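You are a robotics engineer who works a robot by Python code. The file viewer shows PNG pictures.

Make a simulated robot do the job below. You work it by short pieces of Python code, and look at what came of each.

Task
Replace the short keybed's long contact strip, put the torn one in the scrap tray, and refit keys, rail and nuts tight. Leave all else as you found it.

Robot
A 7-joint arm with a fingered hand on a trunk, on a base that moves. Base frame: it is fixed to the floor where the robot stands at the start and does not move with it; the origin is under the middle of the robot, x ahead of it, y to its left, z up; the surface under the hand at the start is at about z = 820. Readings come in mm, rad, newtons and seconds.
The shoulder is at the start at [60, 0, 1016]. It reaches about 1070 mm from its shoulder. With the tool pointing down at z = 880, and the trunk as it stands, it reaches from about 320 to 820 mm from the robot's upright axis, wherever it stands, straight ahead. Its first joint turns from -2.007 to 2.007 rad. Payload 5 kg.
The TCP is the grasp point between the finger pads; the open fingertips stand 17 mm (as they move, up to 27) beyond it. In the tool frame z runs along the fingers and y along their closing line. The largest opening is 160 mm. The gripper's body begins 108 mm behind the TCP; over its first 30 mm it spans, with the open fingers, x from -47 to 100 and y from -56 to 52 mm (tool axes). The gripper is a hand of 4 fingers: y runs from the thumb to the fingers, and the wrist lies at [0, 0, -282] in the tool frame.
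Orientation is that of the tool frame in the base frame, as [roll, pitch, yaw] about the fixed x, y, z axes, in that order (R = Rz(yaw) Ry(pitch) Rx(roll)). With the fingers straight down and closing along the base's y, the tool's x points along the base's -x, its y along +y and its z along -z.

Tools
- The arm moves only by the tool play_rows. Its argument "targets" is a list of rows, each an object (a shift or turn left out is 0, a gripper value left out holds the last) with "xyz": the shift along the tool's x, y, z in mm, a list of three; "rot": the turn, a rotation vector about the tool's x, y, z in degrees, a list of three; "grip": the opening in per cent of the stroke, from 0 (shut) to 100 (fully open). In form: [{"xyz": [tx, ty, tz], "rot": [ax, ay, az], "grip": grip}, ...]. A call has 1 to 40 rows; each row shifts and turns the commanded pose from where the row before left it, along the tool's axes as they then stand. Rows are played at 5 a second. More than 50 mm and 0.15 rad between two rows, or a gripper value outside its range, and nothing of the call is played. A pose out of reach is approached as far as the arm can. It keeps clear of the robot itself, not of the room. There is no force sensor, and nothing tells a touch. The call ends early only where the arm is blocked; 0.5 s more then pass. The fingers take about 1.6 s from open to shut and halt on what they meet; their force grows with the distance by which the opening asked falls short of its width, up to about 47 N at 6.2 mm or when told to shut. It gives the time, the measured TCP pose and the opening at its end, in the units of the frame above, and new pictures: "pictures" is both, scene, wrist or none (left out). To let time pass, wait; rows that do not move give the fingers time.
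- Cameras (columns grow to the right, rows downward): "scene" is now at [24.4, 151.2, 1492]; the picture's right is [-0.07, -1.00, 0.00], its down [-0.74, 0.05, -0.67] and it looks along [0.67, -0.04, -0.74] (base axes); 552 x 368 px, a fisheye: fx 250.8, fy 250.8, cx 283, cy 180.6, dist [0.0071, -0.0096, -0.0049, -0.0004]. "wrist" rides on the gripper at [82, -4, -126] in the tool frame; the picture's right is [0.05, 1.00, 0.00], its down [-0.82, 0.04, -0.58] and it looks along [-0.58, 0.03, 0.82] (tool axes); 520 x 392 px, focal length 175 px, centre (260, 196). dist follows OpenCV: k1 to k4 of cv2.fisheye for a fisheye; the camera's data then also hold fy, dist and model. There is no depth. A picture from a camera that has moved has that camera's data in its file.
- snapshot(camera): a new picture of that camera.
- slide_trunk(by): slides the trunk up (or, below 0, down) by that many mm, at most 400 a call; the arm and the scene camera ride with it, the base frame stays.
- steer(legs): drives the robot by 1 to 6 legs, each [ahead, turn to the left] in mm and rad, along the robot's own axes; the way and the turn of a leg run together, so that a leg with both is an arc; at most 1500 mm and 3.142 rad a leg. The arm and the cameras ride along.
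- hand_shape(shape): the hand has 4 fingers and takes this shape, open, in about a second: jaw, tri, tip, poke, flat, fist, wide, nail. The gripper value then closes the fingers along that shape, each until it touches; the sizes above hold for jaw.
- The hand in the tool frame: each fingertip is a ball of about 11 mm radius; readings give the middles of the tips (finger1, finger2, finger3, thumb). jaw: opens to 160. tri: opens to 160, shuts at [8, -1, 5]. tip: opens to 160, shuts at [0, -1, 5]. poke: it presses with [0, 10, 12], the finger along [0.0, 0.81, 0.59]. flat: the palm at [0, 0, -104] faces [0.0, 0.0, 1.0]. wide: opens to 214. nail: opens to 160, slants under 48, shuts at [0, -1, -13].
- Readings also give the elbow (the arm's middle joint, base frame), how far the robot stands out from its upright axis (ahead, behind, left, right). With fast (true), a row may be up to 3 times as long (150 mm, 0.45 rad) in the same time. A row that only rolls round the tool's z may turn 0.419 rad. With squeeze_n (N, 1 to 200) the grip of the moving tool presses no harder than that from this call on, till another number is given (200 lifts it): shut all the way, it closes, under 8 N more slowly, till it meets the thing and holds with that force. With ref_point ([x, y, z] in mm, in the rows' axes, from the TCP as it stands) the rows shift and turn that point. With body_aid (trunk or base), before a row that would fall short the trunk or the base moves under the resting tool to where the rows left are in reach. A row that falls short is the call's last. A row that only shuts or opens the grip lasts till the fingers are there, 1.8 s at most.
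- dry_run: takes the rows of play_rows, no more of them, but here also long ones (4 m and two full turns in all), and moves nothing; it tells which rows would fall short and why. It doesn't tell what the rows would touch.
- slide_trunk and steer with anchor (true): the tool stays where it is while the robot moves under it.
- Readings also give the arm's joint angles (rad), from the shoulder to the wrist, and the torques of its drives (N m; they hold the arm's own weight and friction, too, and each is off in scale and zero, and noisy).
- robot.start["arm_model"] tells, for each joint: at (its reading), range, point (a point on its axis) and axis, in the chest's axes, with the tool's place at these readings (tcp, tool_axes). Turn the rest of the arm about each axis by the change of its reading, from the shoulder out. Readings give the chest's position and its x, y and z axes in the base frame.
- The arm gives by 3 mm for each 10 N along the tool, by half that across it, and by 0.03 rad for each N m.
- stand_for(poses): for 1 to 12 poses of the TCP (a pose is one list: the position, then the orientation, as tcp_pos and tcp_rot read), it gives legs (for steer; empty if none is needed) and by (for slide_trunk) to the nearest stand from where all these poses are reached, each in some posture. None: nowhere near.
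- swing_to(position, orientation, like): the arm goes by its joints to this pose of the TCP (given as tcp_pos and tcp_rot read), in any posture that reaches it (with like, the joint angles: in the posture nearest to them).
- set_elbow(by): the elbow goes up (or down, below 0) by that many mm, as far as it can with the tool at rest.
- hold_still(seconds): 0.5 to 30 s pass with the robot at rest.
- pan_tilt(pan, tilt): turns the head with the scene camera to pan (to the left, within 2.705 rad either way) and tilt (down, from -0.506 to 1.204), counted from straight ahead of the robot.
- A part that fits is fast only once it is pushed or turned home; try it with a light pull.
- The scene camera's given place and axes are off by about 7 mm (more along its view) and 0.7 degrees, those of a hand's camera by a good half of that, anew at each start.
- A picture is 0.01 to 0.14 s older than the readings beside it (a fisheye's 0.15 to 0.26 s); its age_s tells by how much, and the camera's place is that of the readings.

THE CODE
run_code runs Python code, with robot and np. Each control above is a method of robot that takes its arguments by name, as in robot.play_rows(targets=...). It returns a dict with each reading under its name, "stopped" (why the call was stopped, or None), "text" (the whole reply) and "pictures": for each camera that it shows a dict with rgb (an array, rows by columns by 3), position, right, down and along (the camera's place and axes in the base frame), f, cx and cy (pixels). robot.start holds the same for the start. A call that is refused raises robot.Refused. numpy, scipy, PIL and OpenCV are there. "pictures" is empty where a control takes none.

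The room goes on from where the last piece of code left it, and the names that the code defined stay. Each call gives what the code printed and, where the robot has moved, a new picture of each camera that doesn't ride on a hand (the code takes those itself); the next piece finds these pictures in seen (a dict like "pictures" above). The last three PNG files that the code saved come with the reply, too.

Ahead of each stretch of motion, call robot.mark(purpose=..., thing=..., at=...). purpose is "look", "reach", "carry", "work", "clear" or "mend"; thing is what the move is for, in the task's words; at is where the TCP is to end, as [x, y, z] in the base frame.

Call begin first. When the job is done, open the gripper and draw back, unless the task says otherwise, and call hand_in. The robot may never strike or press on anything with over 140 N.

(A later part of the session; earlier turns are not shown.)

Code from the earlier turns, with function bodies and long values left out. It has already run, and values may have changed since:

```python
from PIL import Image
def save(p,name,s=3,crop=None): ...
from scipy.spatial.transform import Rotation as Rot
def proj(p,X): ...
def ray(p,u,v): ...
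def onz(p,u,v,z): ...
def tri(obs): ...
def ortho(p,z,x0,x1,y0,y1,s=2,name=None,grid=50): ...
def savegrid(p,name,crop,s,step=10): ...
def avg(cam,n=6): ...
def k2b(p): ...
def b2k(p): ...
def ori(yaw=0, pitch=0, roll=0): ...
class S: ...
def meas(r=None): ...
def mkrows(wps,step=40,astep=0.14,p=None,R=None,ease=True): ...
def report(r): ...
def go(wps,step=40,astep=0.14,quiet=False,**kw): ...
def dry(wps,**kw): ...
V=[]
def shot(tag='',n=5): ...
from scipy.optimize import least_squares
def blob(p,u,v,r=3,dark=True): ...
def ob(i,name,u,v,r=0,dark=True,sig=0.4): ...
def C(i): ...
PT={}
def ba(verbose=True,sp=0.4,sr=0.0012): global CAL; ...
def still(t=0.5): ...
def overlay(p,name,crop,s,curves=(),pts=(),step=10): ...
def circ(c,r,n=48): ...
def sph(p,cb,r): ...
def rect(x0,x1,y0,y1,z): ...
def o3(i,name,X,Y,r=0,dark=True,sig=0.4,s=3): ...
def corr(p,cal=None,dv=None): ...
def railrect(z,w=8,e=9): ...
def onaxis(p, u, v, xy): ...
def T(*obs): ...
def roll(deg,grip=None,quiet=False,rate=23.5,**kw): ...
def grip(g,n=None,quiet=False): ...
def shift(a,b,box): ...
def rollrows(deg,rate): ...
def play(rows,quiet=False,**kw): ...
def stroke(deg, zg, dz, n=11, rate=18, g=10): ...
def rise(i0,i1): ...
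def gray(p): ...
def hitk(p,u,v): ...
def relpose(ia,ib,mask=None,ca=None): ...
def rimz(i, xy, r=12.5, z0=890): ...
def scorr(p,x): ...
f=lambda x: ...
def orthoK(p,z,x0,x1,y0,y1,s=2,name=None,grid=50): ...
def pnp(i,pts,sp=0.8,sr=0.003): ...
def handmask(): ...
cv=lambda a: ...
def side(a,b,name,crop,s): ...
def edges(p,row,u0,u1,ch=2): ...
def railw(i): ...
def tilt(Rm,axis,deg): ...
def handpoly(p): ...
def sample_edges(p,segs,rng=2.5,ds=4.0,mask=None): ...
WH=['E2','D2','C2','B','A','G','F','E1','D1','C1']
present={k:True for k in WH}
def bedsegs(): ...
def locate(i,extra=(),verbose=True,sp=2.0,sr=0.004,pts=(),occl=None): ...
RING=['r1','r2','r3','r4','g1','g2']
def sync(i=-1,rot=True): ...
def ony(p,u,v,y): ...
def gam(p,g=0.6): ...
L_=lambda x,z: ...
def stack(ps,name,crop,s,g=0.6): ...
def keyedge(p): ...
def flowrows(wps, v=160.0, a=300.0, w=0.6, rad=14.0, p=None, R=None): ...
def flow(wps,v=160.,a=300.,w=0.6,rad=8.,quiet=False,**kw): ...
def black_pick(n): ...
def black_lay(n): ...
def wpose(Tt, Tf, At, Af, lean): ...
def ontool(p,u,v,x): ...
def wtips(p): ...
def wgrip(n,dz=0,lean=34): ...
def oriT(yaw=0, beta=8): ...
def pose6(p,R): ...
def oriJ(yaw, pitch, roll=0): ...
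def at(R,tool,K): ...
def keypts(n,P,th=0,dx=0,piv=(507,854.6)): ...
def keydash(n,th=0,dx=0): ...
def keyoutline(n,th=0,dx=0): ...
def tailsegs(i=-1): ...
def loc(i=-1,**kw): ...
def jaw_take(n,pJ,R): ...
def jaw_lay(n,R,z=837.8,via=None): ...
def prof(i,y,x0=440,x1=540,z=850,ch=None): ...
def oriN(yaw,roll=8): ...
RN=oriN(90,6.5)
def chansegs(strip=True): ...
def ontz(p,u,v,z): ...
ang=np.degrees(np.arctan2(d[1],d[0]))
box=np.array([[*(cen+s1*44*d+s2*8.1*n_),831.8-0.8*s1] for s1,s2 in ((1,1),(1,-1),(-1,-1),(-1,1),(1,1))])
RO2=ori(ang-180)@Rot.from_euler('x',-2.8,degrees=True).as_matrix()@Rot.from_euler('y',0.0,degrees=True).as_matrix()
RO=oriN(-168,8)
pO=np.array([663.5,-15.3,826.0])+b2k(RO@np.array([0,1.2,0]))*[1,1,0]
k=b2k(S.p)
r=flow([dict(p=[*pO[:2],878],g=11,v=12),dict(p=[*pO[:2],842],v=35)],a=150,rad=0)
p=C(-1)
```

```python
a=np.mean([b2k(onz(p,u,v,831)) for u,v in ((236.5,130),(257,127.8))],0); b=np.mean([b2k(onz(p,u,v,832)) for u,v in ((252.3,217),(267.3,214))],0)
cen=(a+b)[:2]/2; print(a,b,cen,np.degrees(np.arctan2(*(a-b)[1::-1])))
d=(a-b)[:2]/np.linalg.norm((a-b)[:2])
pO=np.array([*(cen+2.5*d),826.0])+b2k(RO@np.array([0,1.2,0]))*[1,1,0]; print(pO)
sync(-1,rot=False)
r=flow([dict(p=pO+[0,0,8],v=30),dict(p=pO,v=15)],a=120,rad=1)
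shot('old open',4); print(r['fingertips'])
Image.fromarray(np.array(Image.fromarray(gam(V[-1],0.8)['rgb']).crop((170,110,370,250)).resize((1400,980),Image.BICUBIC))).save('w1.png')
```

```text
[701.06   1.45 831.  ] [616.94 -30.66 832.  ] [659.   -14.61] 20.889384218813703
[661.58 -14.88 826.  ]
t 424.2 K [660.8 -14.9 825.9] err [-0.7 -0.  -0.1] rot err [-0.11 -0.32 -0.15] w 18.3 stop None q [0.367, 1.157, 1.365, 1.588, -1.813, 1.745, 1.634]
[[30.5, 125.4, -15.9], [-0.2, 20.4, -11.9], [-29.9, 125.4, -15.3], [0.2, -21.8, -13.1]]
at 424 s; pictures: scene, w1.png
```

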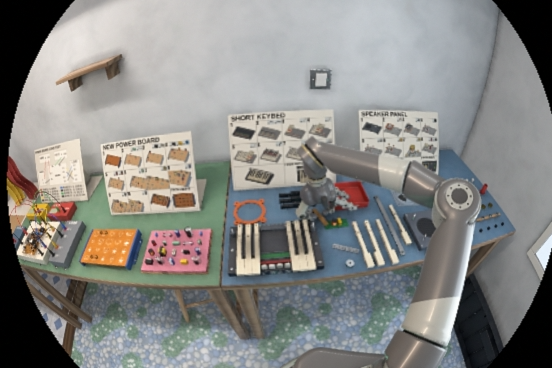

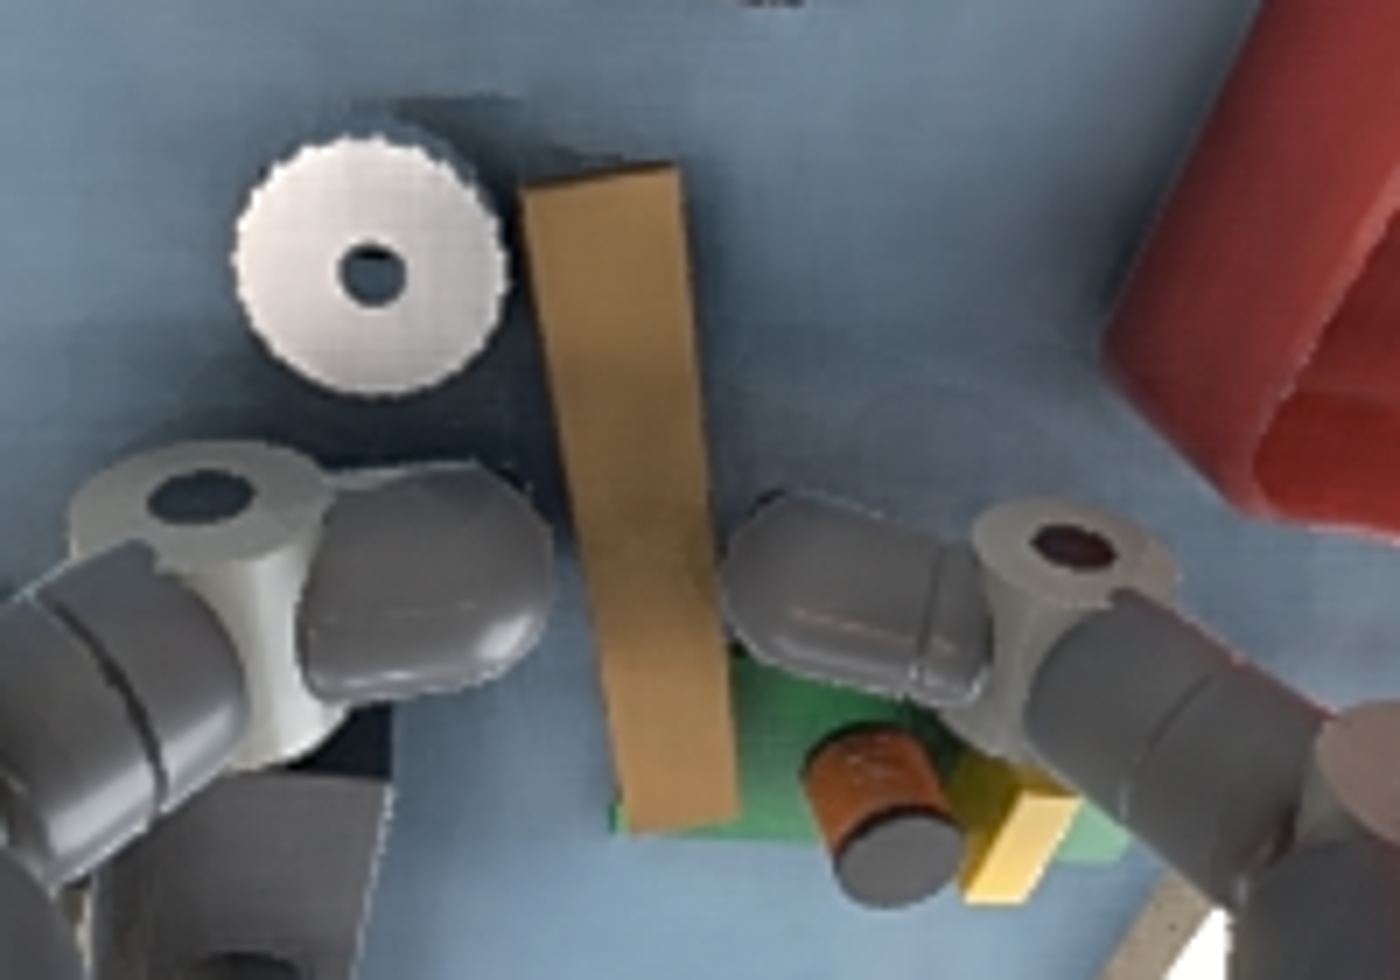

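```python
r=play([{'grip':0}]+[{}]*2,squeeze_n=10); print(r['fingertips'])
shot('old grip',4)
k=b2k(S.p); r=go([dict(p=k+[0,0,12],step=3)]); print(r['fingertips'])
shot('old up',4)
ims=[np.array(Image.fromarray(gam(q,0.8)['rgb']).crop((210,115,300,240)).resize((90*6,125*6),Image.BICUBIC)) for q in V[-3:]]
Image.fromarray(np.hstack(ims)).save('w1.png')
```

```text
t 425.9 K [660.5 -15.3 825.2] err [-1.1 -0.4 -0.8] rot err [-0.11 -0.32 -0.15] w 9.0 stop None q [0.367, 1.155, 1.367, 1.588, -1.812, 1.745, 1.634]
[[30.8, 102.0, 1.1], [0.0, 13.8, -12.2], [-30.0, 101.7, 0.1], [-0.6, -18.1, -13.3]]
t 427.0 K [661.2 -13.8 836.4] err [-0.4  1.1 -1.6] rot err [-0.14 -0.44 -0.15] w 9.0 stop None q [0.368, 1.136, 1.374, 1.585, -1.798, 1.756, 1.62]
[[30.3, 97.4, 3.8], [0.0, 13.8, -12.2], [-30.4, 95.5, 3.8], [-0.6, -18.1, -13.3]]
at 427 s; pictures: scene, w1.png
```

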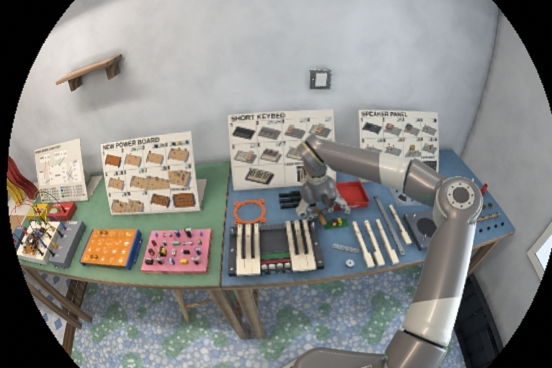

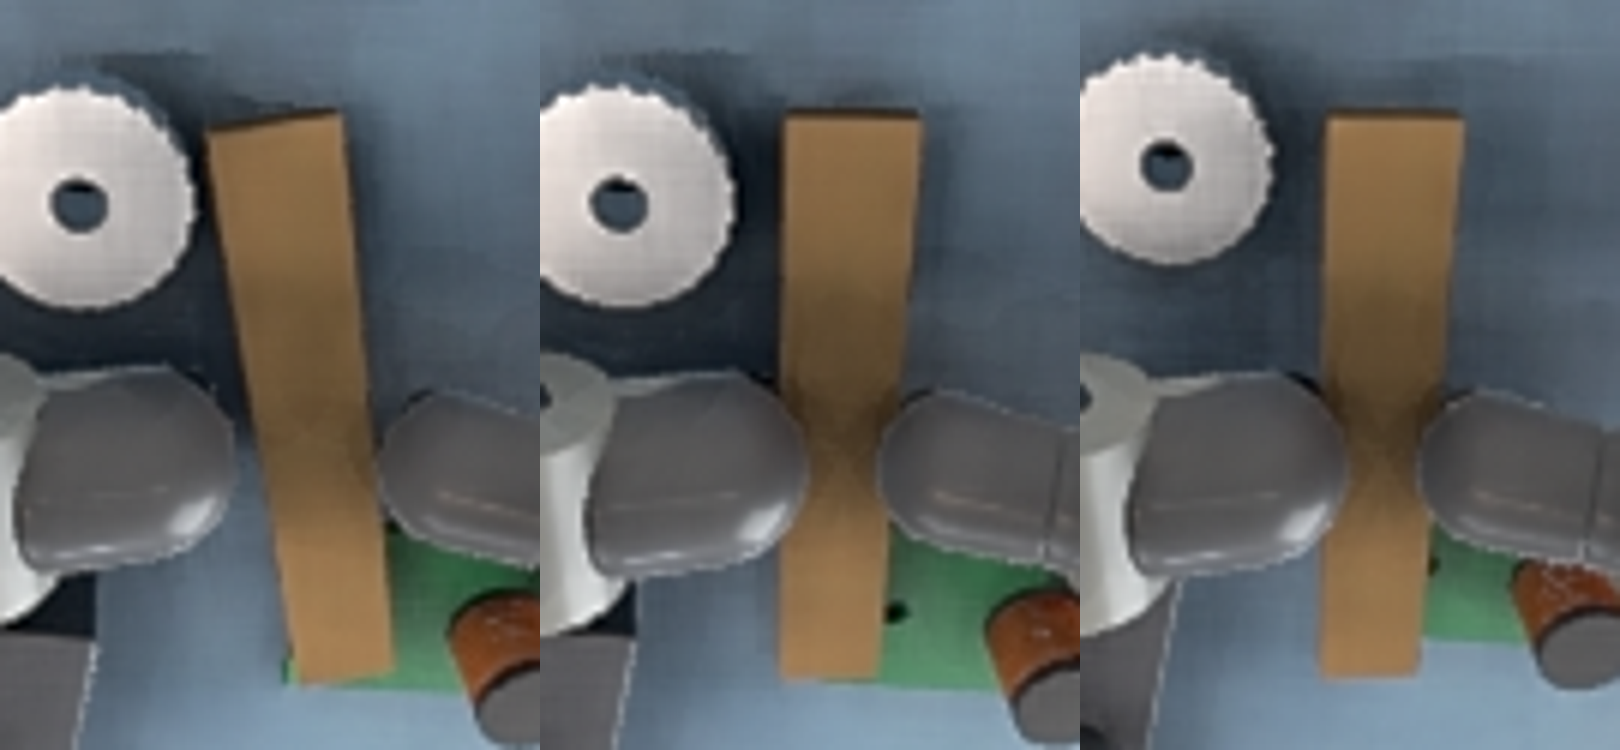

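```python
k=b2k(S.p); RT=oriN(-180,8.5)
robot.mark(purpose='carry',thing='torn contact strip',at=list(k2b([750,-146,830])))
r=flow([dict(p=[k[0],k[1],880],v=70),dict(p=[750,-146,884],R=RT),dict(p=[750,-146,862],v=60)],v=120,a=200,rad=6)
shot('over tray2',4); p=C(-1)
overlay(gam(p,0.8),'w1.png',(60,0,500,300),3,[rect(688,815,-212,-62,852)],step=20)
```

```text
t 430.7 K [ 749.  -145.5  861.9] err [-1.   0.5 -0.1] rot err [ 0.04 -0.17 -0.06] w 8.9 stop None q [0.298, 1.169, 1.237, 1.093, -1.791, 1.857, 1.347]
at 431 s; pictures: scene, w1.png
```

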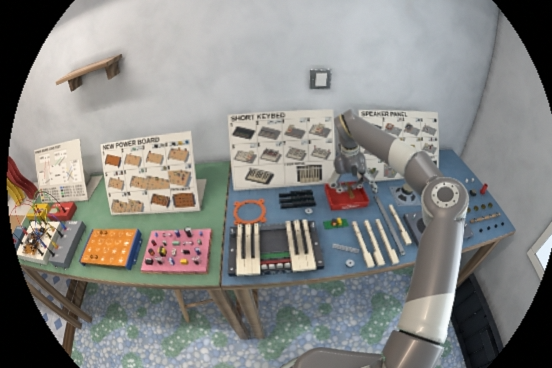

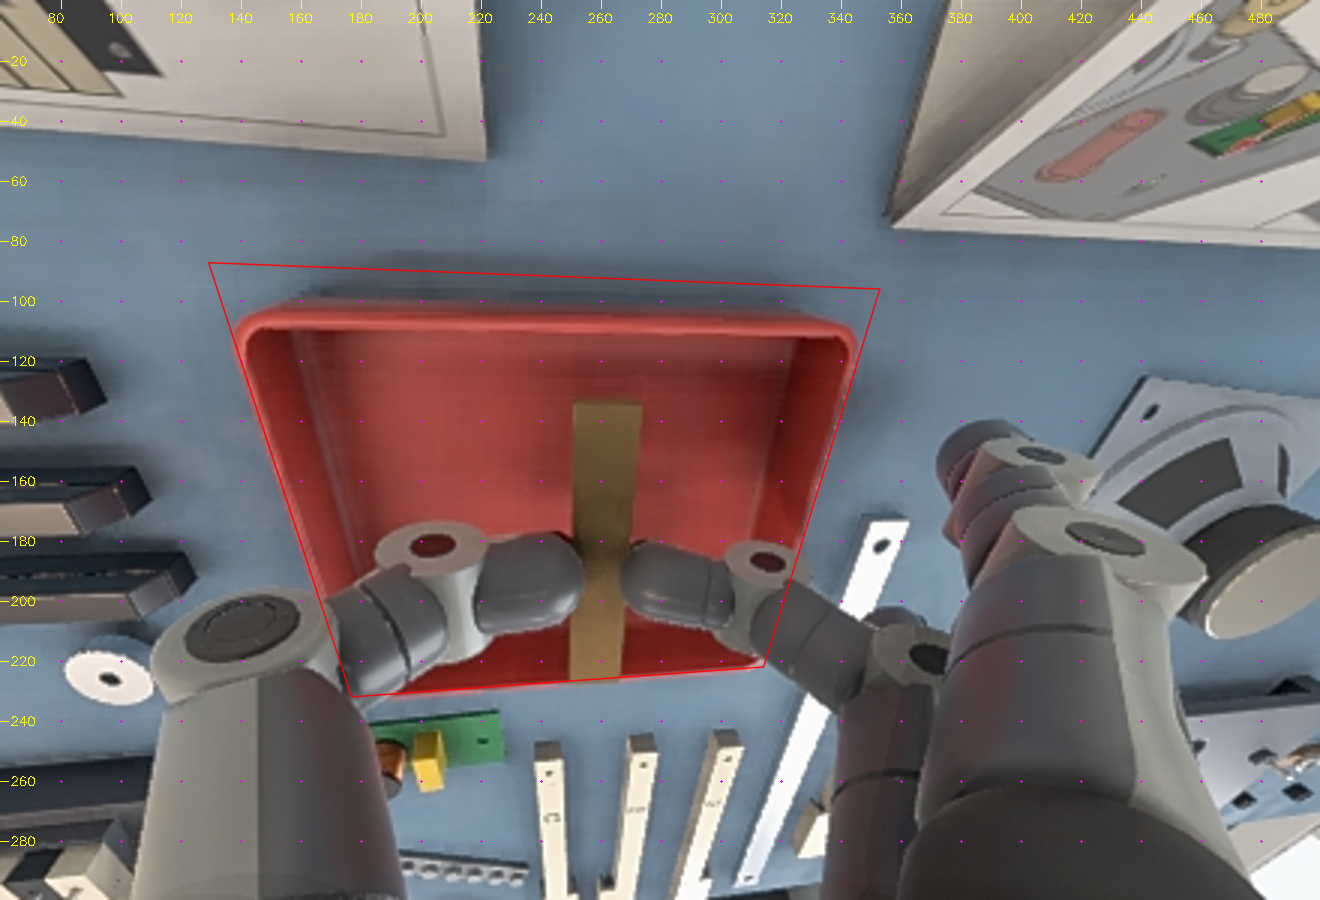

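```python
r=flow([dict(p=[749,-146,838],v=45),dict(p=[749,-146,829.5],v=18)],a=150,rad=1)
robot.mark(purpose='clear',thing='torn contact strip',at=list(k2b([749,-146,890])))
grip(11); shot('old rel',4)
NC=np.array([517.5,-74.8]); RS=oriN(66.3,8)
robot.mark(purpose='reach',thing='new contact strip',at=list(k2b([*NC,824])))
wps=[dict(p=[749,-146,895],v=110),dict(p=[670,-122,915],R=oriN(-98,5)),dict(p=[590,-98,915],R=oriN(-16,5)),dict(p=[*NC,885],R=RS),dict(p=[*NC,842],v=70)]
dry(wps,step=200,astep=0.5)
r=flow(wps,v=160,a=300,w=0.74)
shot('new pre',6); p=C(-1)
savegrid(gam(V[-2],0.8),'w2.png',(160,90,380,260),5,20)
savegrid(gam(p,0.8),'w1.png',(200,100,320,240),10,10)
```

```text
t 432.6 K [ 749.2 -145.7  829.4] err [ 0.2  0.3 -0.1] rot err [ 0.04 -0.17 -0.06] w 8.9 stop None q [0.314, 1.216, 1.246, 1.127, -1.817, 1.813, 1.396]
t 433.9 K [ 749.2 -145.7  829.4] err [ 0.2  0.3 -0.1] rot err [ 0.04 -0.17 -0.06] w 17.5 stop None q [0.312, 1.215, 1.246, 1.127, -1.817, 1.813, 1.396]
   tips [0.1, 18.8, -12.1] [0.1, -21.9, -13.5] tq [-0.83, -33.01, 6.96, -2.96, -0.65, -0.18, 0.27]
11 every row is in reach
fingertips at the last pose, as now bent (base frame): [[389.0, 84.0, 870.0], [494.0, 108.0, 855.0], [394.0, 144.0, 870.0], [535.0, 105.0, 852.0]]
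t 442.4 K [515.8 -74.5 840.6] err [-1.7  0.3 -1.4] rot err [-0.03 -0.36 -0.09] w 17.7 stop None q [0.794, 1.133, 1.522, 1.929, -1.574, 1.723, -2.539]
at 442 s; pictures: scene, w2.png, w1.png
```

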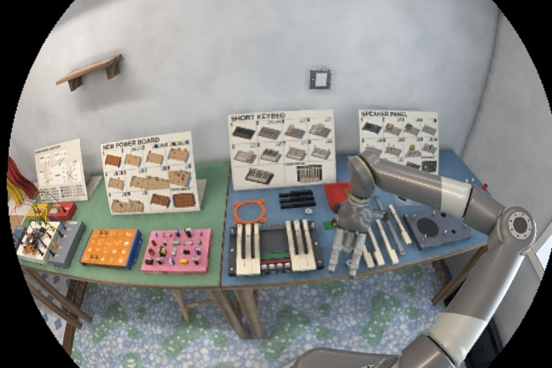

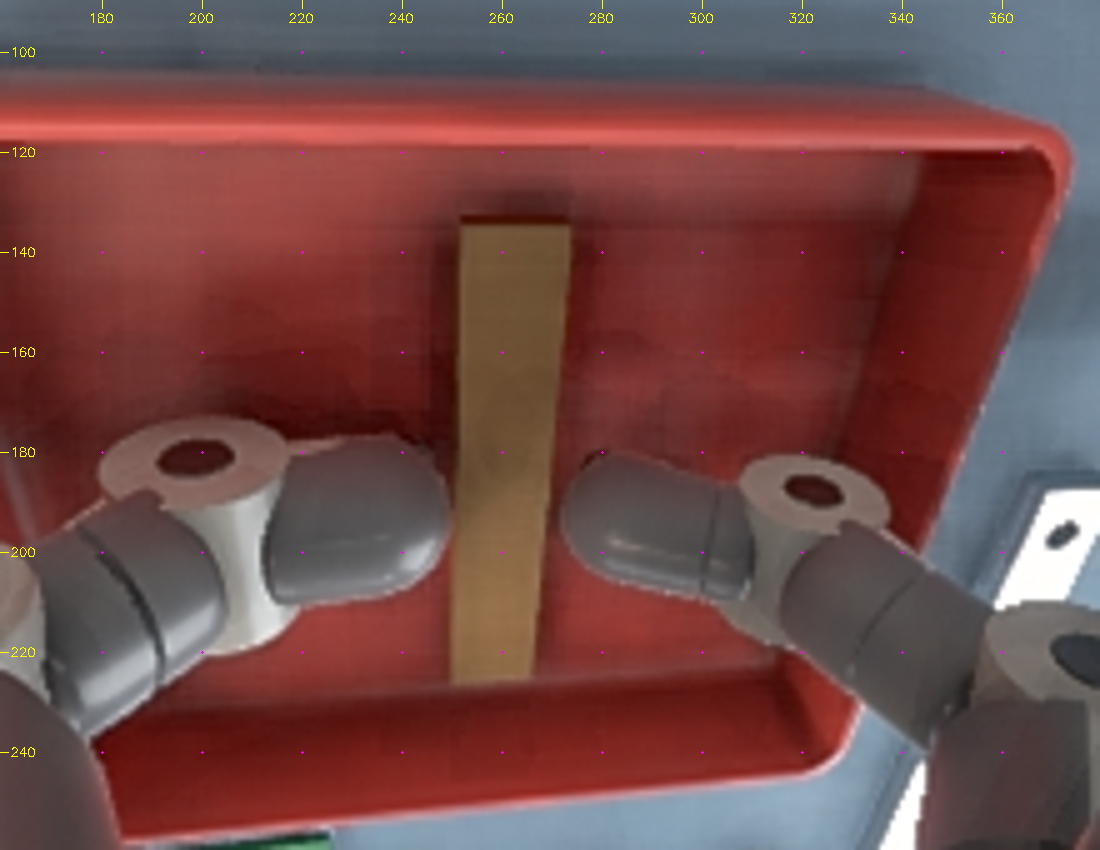

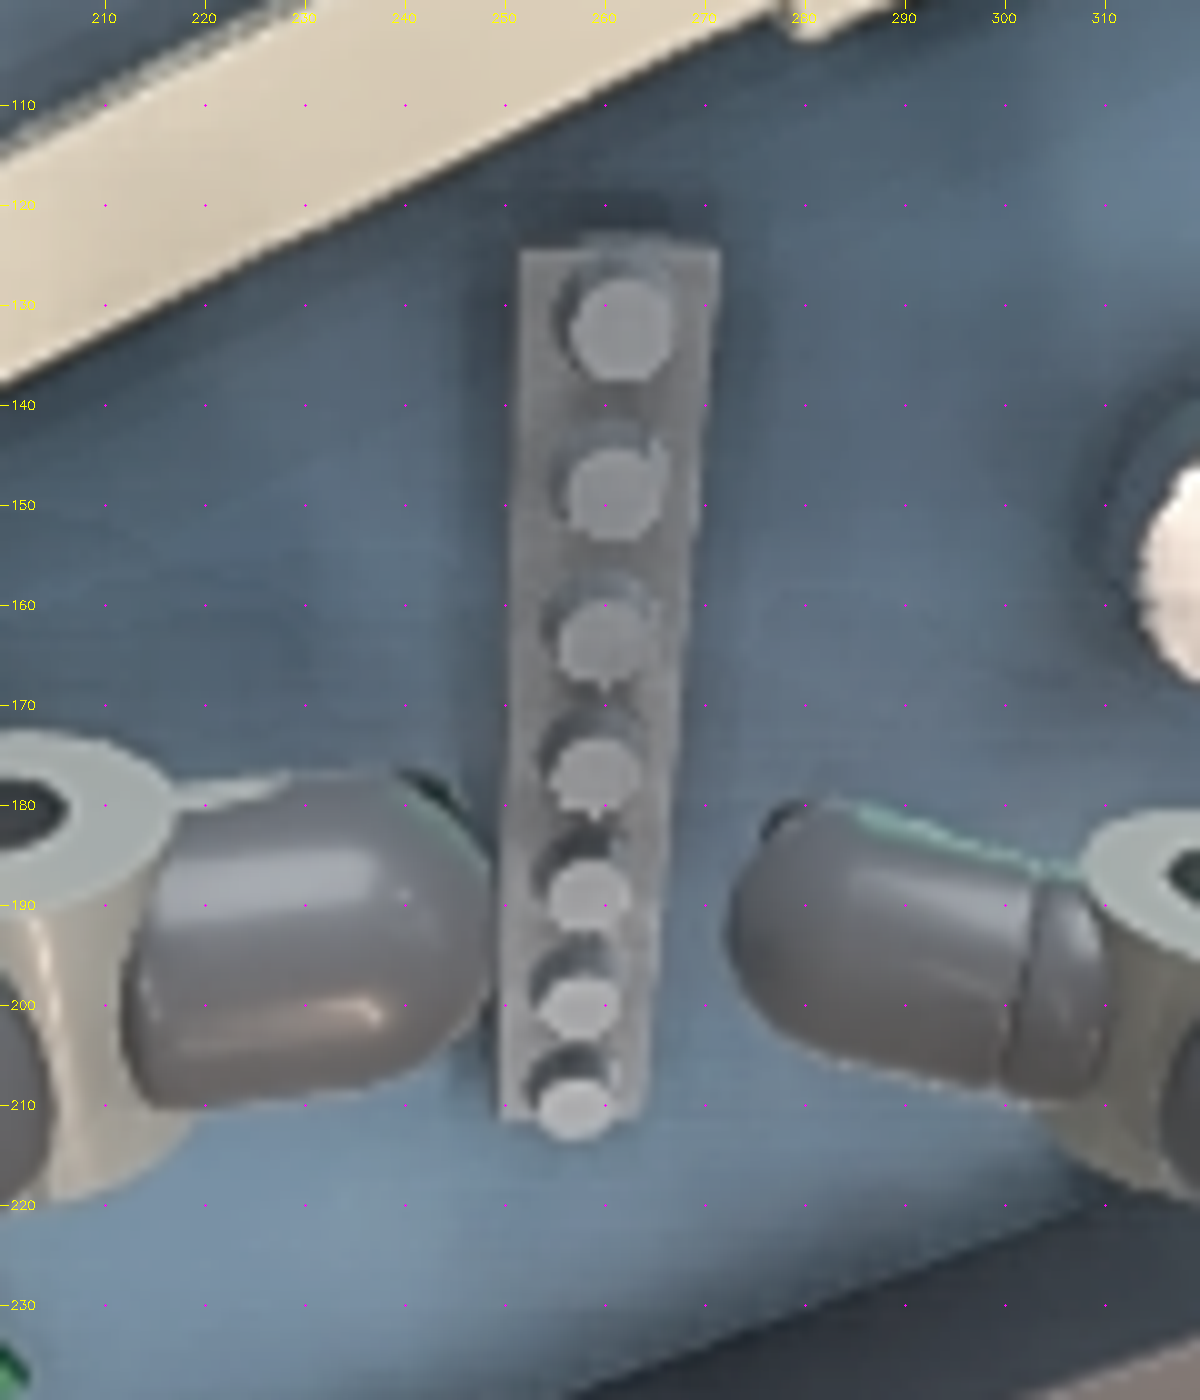

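```python
uvs=np.array([(622,330),(614,495),(603,640),(595,772),(589,893),(580,1005),(574,1110)])/10-0.45+[200,100]
def fitstrip(p,uvs,js,z0,freez=True):
    f=lambda q:np.r_[(proj(p,k2b(np.array([[q[0]+13*j*np.cos(q[2]),q[1]+13*j*np.sin(q[2]),q[3]] for j in js])))-uvs).ravel(),(q[3]-z0)*(0.05 if freez else 10)]
    c=b2k(onz(p,*uvs.mean(0),z0)); s=least_squares(f,[c[0],c[1],1.3,z0]); return s.x,np.abs(s.fun).max()
q,e=fitstrip(p,uvs,range(-3,4),831); print(q,np.degrees(q[2]),e); q2,e=fitstrip(p,uvs,range(-3,4),831,False); print(q2,np.degrees(q2[2]),e)
RS=oriN(np.degrees(q2[2]),6.5)
pN=np.array([q2[0],q2[1],822.4])+b2k(RS@np.array([0,1.4,0]))*[1,1,0]; print(pN)
sync(-1,rot=False)
r=flow([dict(p=pN+[0,0,8],R=RS,v=30),dict(p=pN,v=14)],a=120,rad=1)
shot('new open',4); print(r['fingertips']); p=C(-1)
savegrid(gam(p,0.8),'w1.png',(200,110,320,240),10,10)
```

```text
[516.09 -74.94   1.15 830.79] 65.6264008113459 0.3437777356730294
[516.07 -75.04   1.15 831.  ] 65.63223224649418 0.2879887060220483
[514.8  -74.47 822.4 ]
t 443.8 K [515.9 -74.1 821.7] err [ 1.1  0.4 -0.7] rot err [-0.09 -0.2   0.12] w 17.7 stop None q [0.798, 1.148, 1.501, 1.962, -1.602, 1.674, -2.487]
[[29.9, 125.1, -15.5], [0.1, 18.8, -12.1], [-30.0, 124.5, -14.9], [0.1, -21.9, -13.5]]
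at 444 s; pictures: scene, w1.png
```

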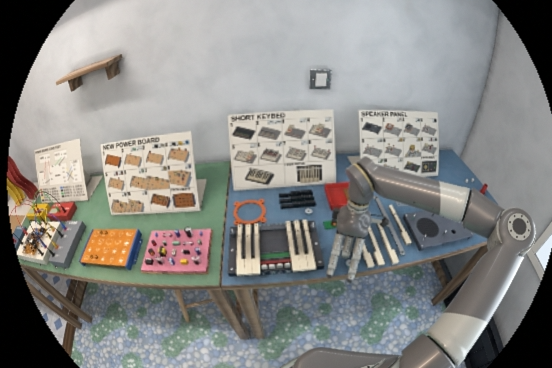

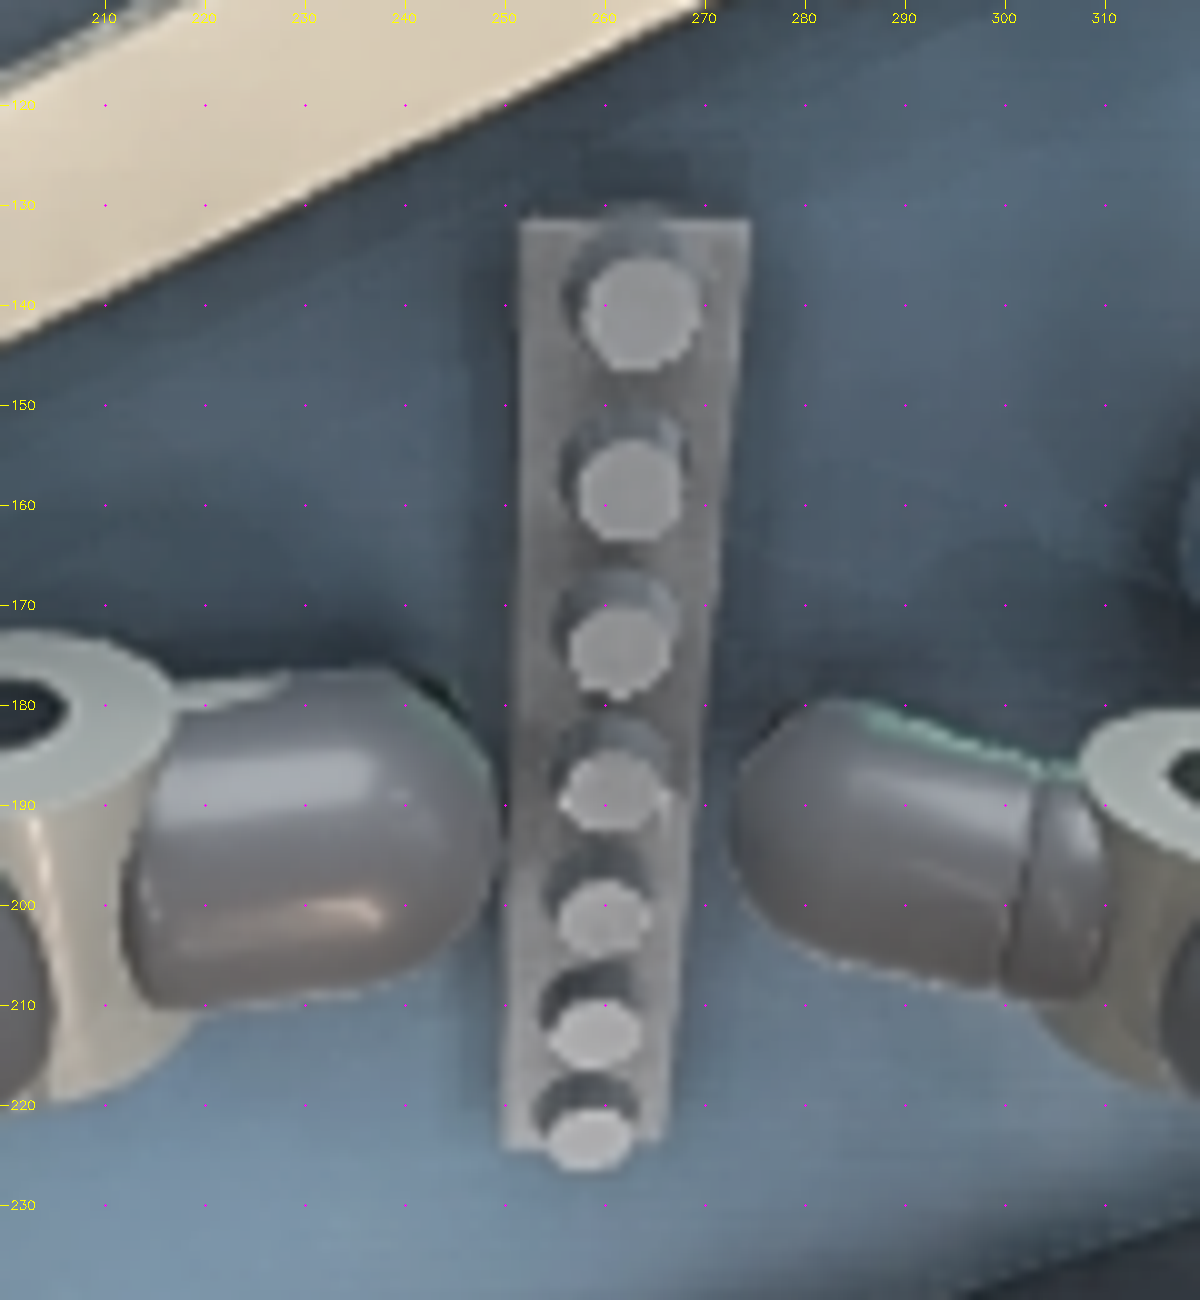

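```python
uvs=np.array([(642,312),(631,490),(620,650),(611,791),(603,918),(595,1033),(589,1138)])/10-0.45+[200,110]
q,e=fitstrip(p,uvs,range(-3,4),831); print(q,e,'true TCP z',b2k(p['tp'])[2]+831-q[3])
k=b2k(S.p); rows,_,_=mkrows([dict(p=k+[0,0,3],step=1.5),dict(p=k+[0,0,15],step=4)])
robot.mark(purpose='carry',thing='new contact strip',at=list(k2b([505.4,155.2,850])))
r=play([{'grip':0},{}]+rows,squeeze_n=10); print(r['fingertips'])
shot('new up',6)
side(gam(V[-2],0.8),gam(V[-1],0.8),'w1.png',(220,115,310,235),9)
```

```text
[517.01 -74.7    1.14 830.61] 0.08798059819687865 true TCP z 822.086407465772
t 446.2 K [515.8 -74.7 836.6] err [ 0.9 -0.2 -0.8] rot err [-0.09 -0.2   0.12] w 7.5 stop None q [0.805, 1.122, 1.52, 1.953, -1.578, 1.691, -2.506]
[[30.0, 94.6, 5.3], [-0.2, 14.1, -11.5], [-29.8, 101.6, 2.1], [-0.2, -17.8, -14.2]]
at 446 s; pictures: scene, w1.png
```

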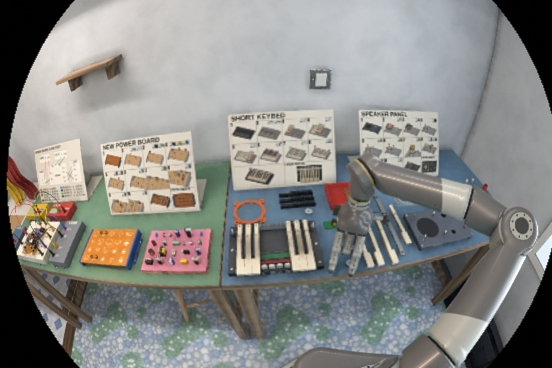

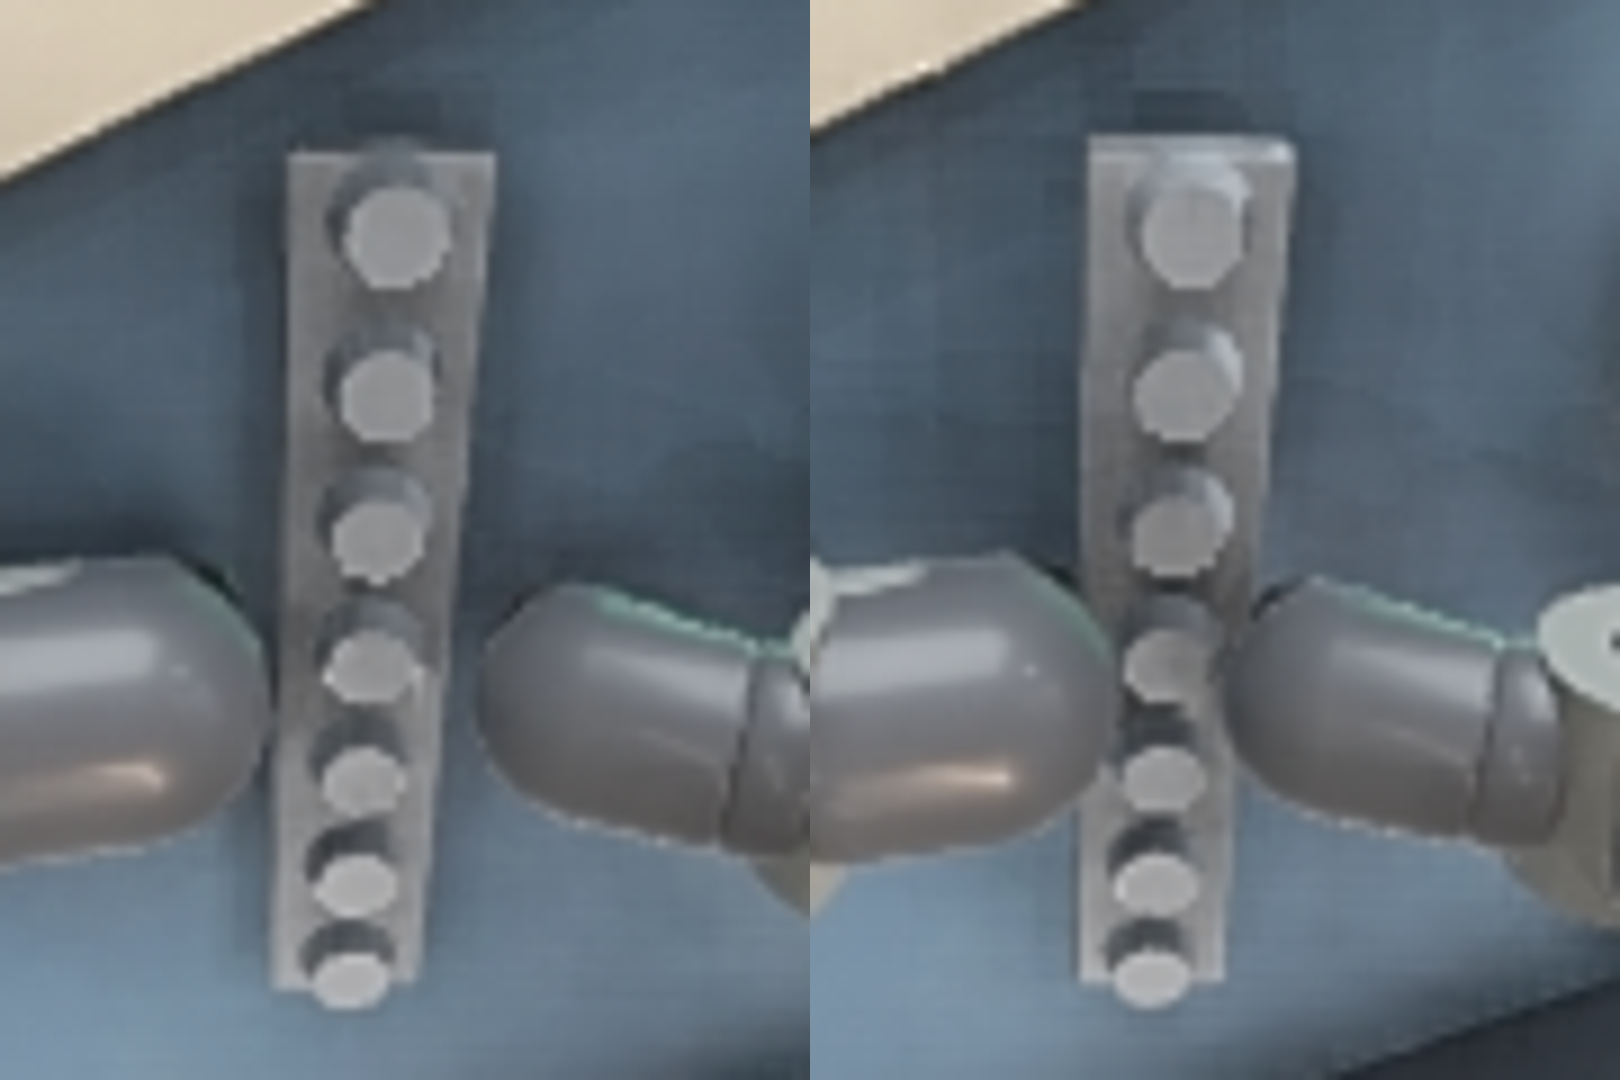

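```python
iNew=len(V)-1; p=C(iNew)
uvN=np.array([(1193-810,235),(1184-810,393),(1177-810,540),(1172-810,664),(1165-810,777),(1159-810,882),(1152-810,978)])/9-0.445+[220,115]
q,e=fitstrip(p,uvN,range(-3,4),845.5); print(q,e)
DT=np.array([p['tR'].T@(k2b([q[0]+13*j*np.cos(q[2]),q[1]+13*j*np.sin(q[2]),q[3]])-p['tp']) for j in (-3,0,3)]); print(DT.round(2))
k=b2k(S.p)
pH=at(RN,DT[1],[506.3,155.2,881]); print(pH)
r=flow([dict(p=[k[0],k[1],900],v=90),dict(p=[*pH[:2],905],R=RN),dict(p=pH,v=50)],v=150,a=200,w=0.5,rad=8)
shot('new hover',6); p=locate(-1,extra=chansegs()[4:],pts=RING)
print([b2k(p['tp']+p['tR']@t).round(2) for t in DT])
overlay(gam(p,0.7),'w1.png',(200,110,330,240),10,[rect(496.6,515.8,109.8,200.6,850)],pts=[b2k(p['tp']+p['tR']@t) for t in DT],step=10)
```

```text
[517.67 -75.56   1.15 845.01] 0.30736994109994953
[[ 39.    -1.22  -8.6 ]
 [ -0.    -1.17  -8.59]
 [-39.    -1.11  -8.58]]
[504.17 155.2  872.6 ]
t 450.9 K [505.8 155.  874.1] err [ 1.7 -0.2  1.5] rot err [ 0.11 -0.11  0.16] w 7.0 stop None q [0.291, 1.086, 1.548, 1.864, -1.546, 1.752, -2.519]
new hover 127 1 res 0.2 tcp [505.5  155.38 872.61] d [-0.34  0.34 -1.49] [-0.1  -0.09 -0.27]
[array([507.58, 116.38, 881.02]), array([507.6 , 155.38, 881.02]), array([507.62, 194.38, 881.03])]
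at 451 s; pictures: scene, w1.png
```

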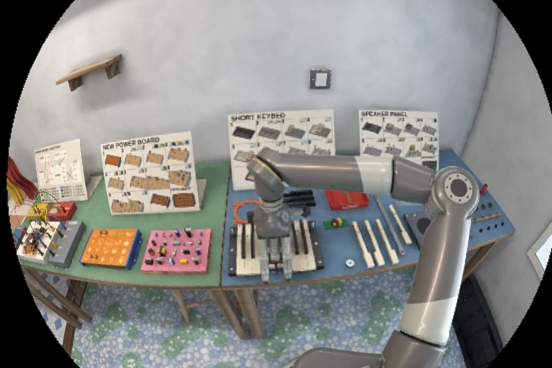

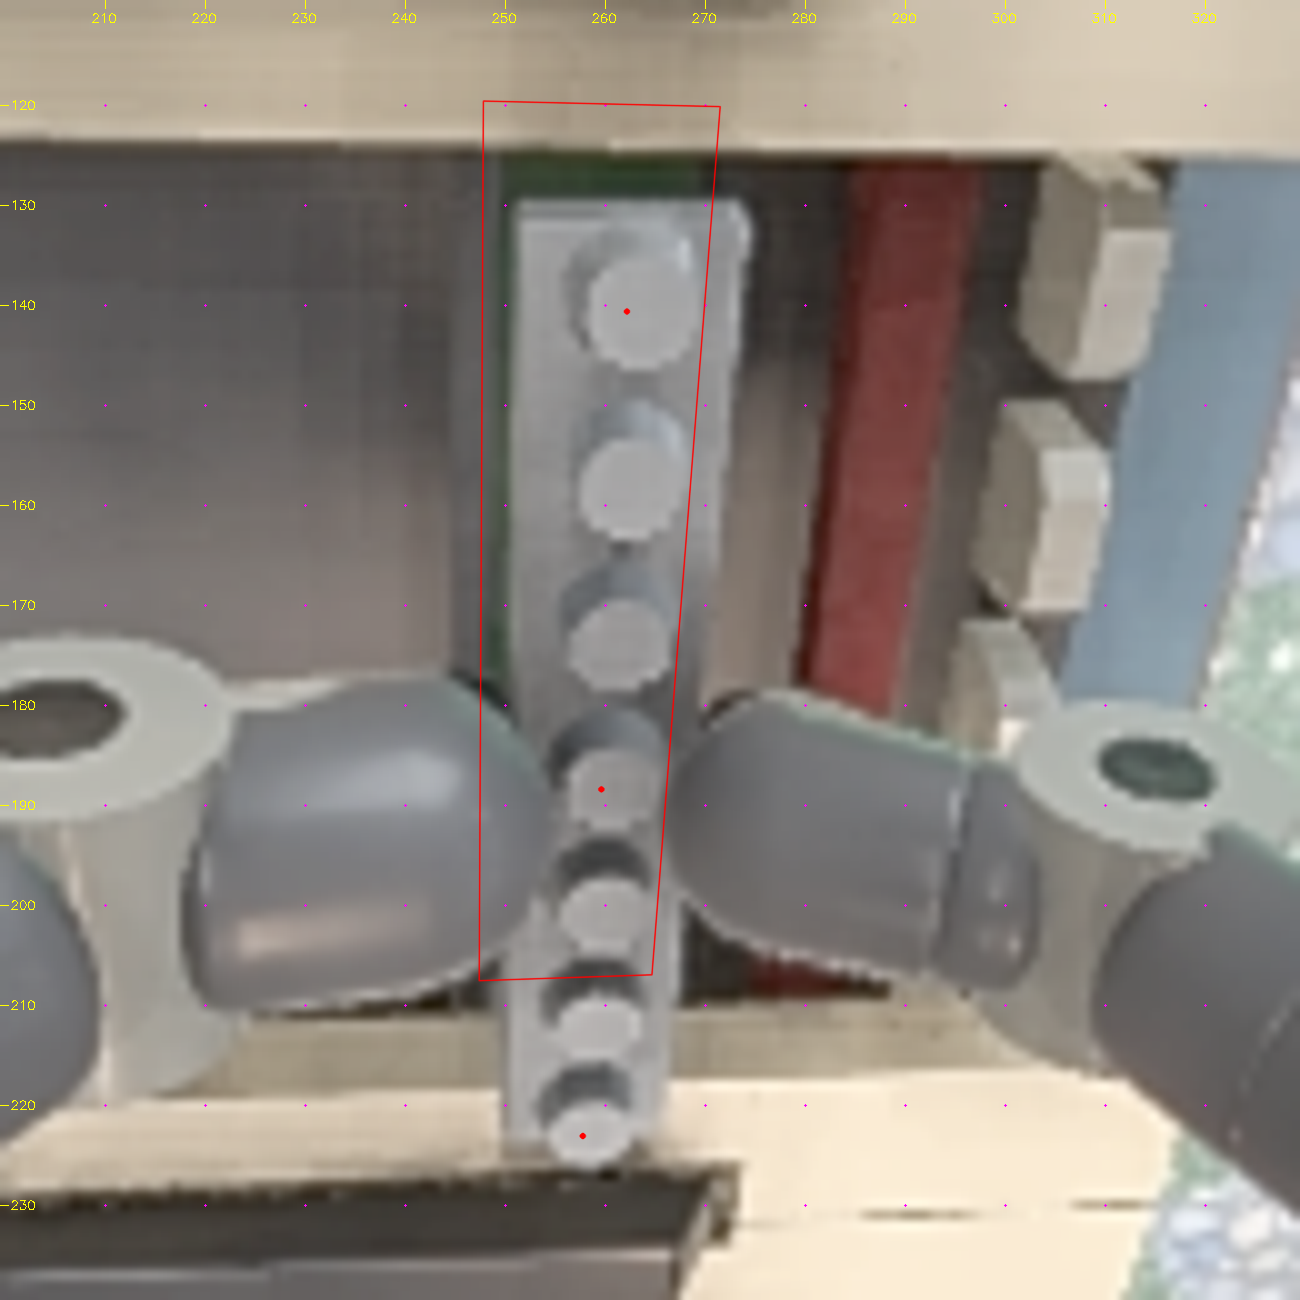

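```python
import inspect
print(b2k(S.p), DT)
p=C(-1)
tp,tR=p['tp'],p['tR']
dom=[b2k(tp+tR@np.array(d)) for d in DT] if np.ndim(DT)==2 else None
print(dom)
overlay(p,'a.png',(120,60,400,300),4,curves=[np.array([[496.6,111,850],[496.6,199,850]]),np.array([[515.8,111,850],[515.8,199,850]])],pts=dom)
```

```text
[504.17 155.2  872.6 ] [[ 39.    -1.22  -8.6 ]
 [ -0.    -1.17  -8.59]
 [-39.    -1.11  -8.58]]
[array([507.58, 116.38, 881.02]), array([507.6 , 155.38, 881.02]), array([507.62, 194.38, 881.03])]
at 451 s; pictures: a.png
```

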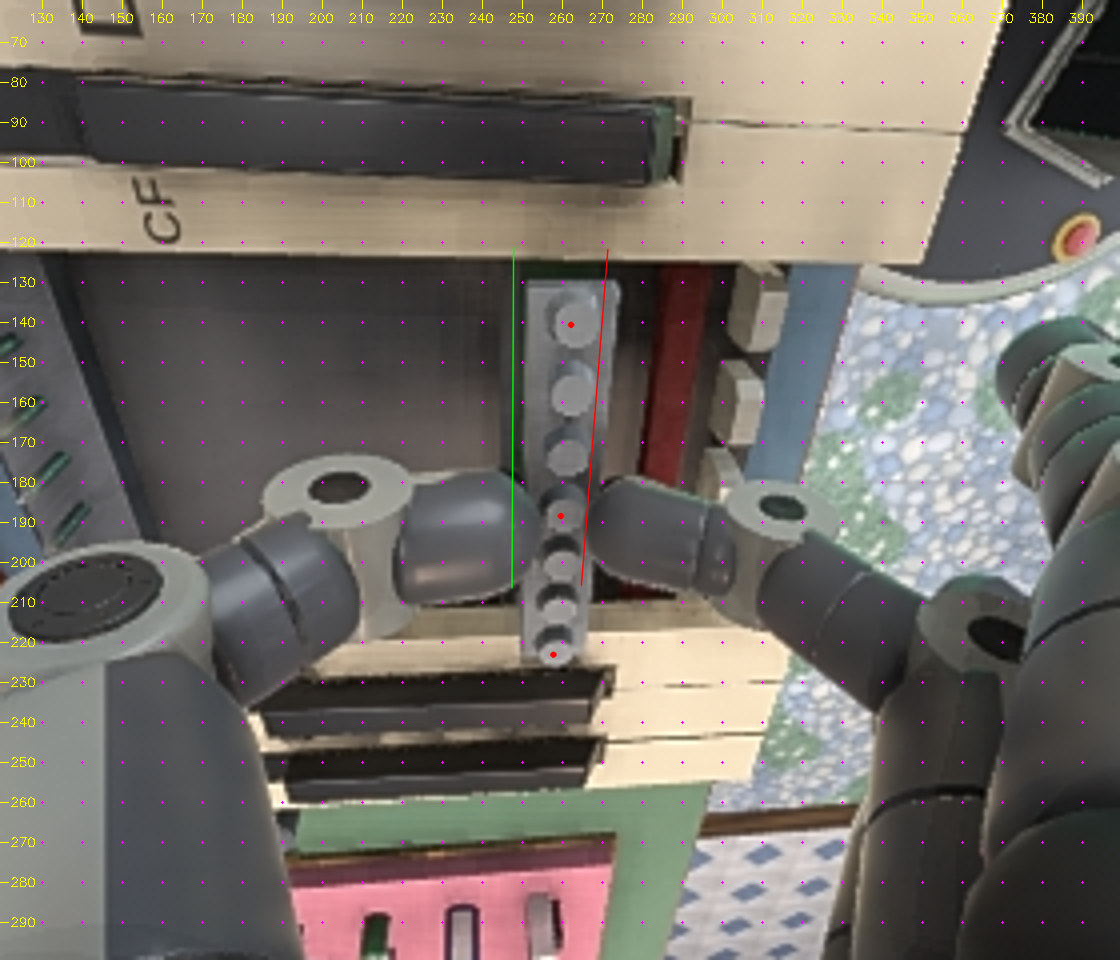

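```python
sync(-1,rot=False)
p0=b2k(S.p); print(p0)
robot.mark(purpose='carry',thing='new contact strip',at=list(k2b([505.1,155.2,849.8])))
flow([dict(p=[p0[0]-0.4,p0[1]-0.2,857.0],R=S.R)],v=25,a=60)
shot('new low',5); p=locate(-1,extra=chansegs(),pts=RING)
tp,tR=p['tp'],p['tR']
dom=[b2k(tp+tR@np.array(d)) for d in DT]; print(dom)
overlay(p,'a.png',(200,90,330,250),7,curves=[np.array([[x,111,850],[x,199,850]]) for x in (493.5,496.6,515.8,518.8)],pts=dom)
```

```text
[505.5  155.38 872.61]
t 452.4 K [504.5 154.7 856.1] err [-0.6 -0.5 -0.9] rot err [ 0.23 -0.22  0.1 ] w 7.0 stop None q [0.288, 1.103, 1.525, 1.881, -1.557, 1.721, -2.494]
new low 143 1 res 0.21 tcp [504.83 155.33 856.58] d [0.31 0.66 0.48] [-0.21  0.05 -0.07]
[array([507.02, 116.33, 864.97]), array([506.94, 155.33, 864.98]), array([506.87, 194.33, 865.  ])]
at 452 s; pictures: scene, a.png
```

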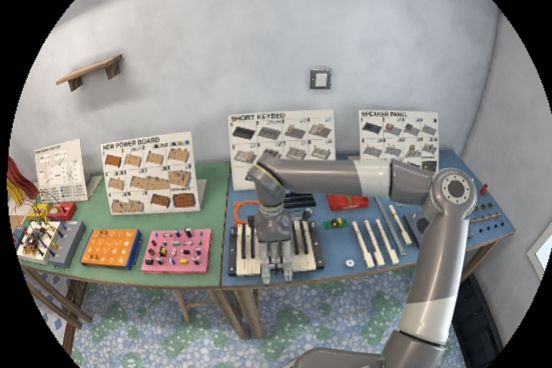

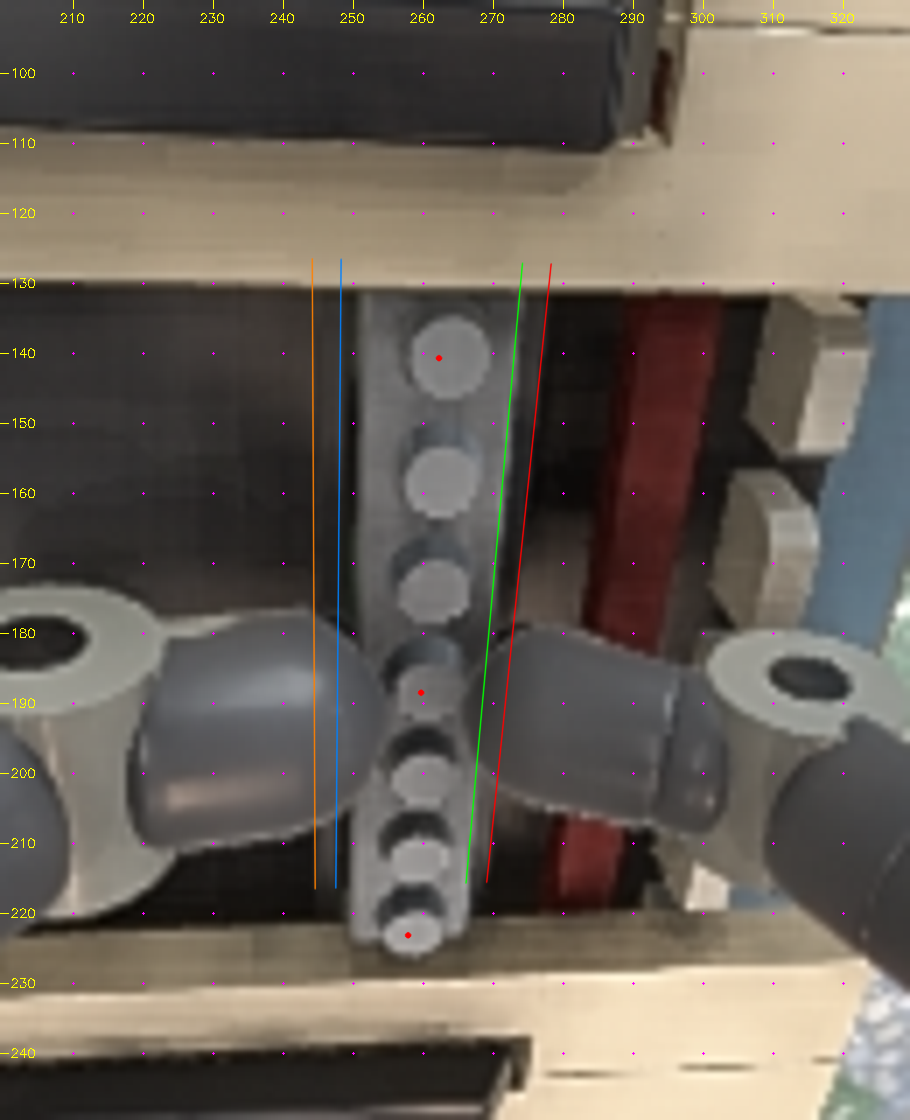

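```python
sync(-1,rot=False)
p0=b2k(S.p)
flow([dict(p=[p0[0]+0.15,p0[1]-0.1,850.0],R=S.R)],v=15,a=40)
shot('new down',5); p=locate(-1,extra=chansegs(),pts=RING)
tp,tR=p['tp'],p['tR']
dom=[b2k(tp+tR@np.array(d)) for d in DT]; print(dom)
overlay(p,'a.png',(200,90,330,250),7,curves=[np.array([[x,111,850],[x,199,850]]) for x in (493.5,496.6,515.8,518.8)],pts=dom)
```

```text
t 453.6 K [504.7 154.7 850.2] err [-0.2 -0.5  0.2] rot err [ 0.11 -0.22  0.1 ] w 7.0 stop None q [0.286, 1.11, 1.515, 1.887, -1.562, 1.709, -2.485]
new down 171 1 res 0.2 tcp [505.43 154.8  849.41] d [ 0.68  0.11 -0.79] [-0.14  0.07 -0.09]
[array([507.6 , 115.81, 857.83]), array([507.54, 154.81, 857.81]), array([507.48, 193.81, 857.8 ])]
at 454 s; pictures: scene, a.png
```

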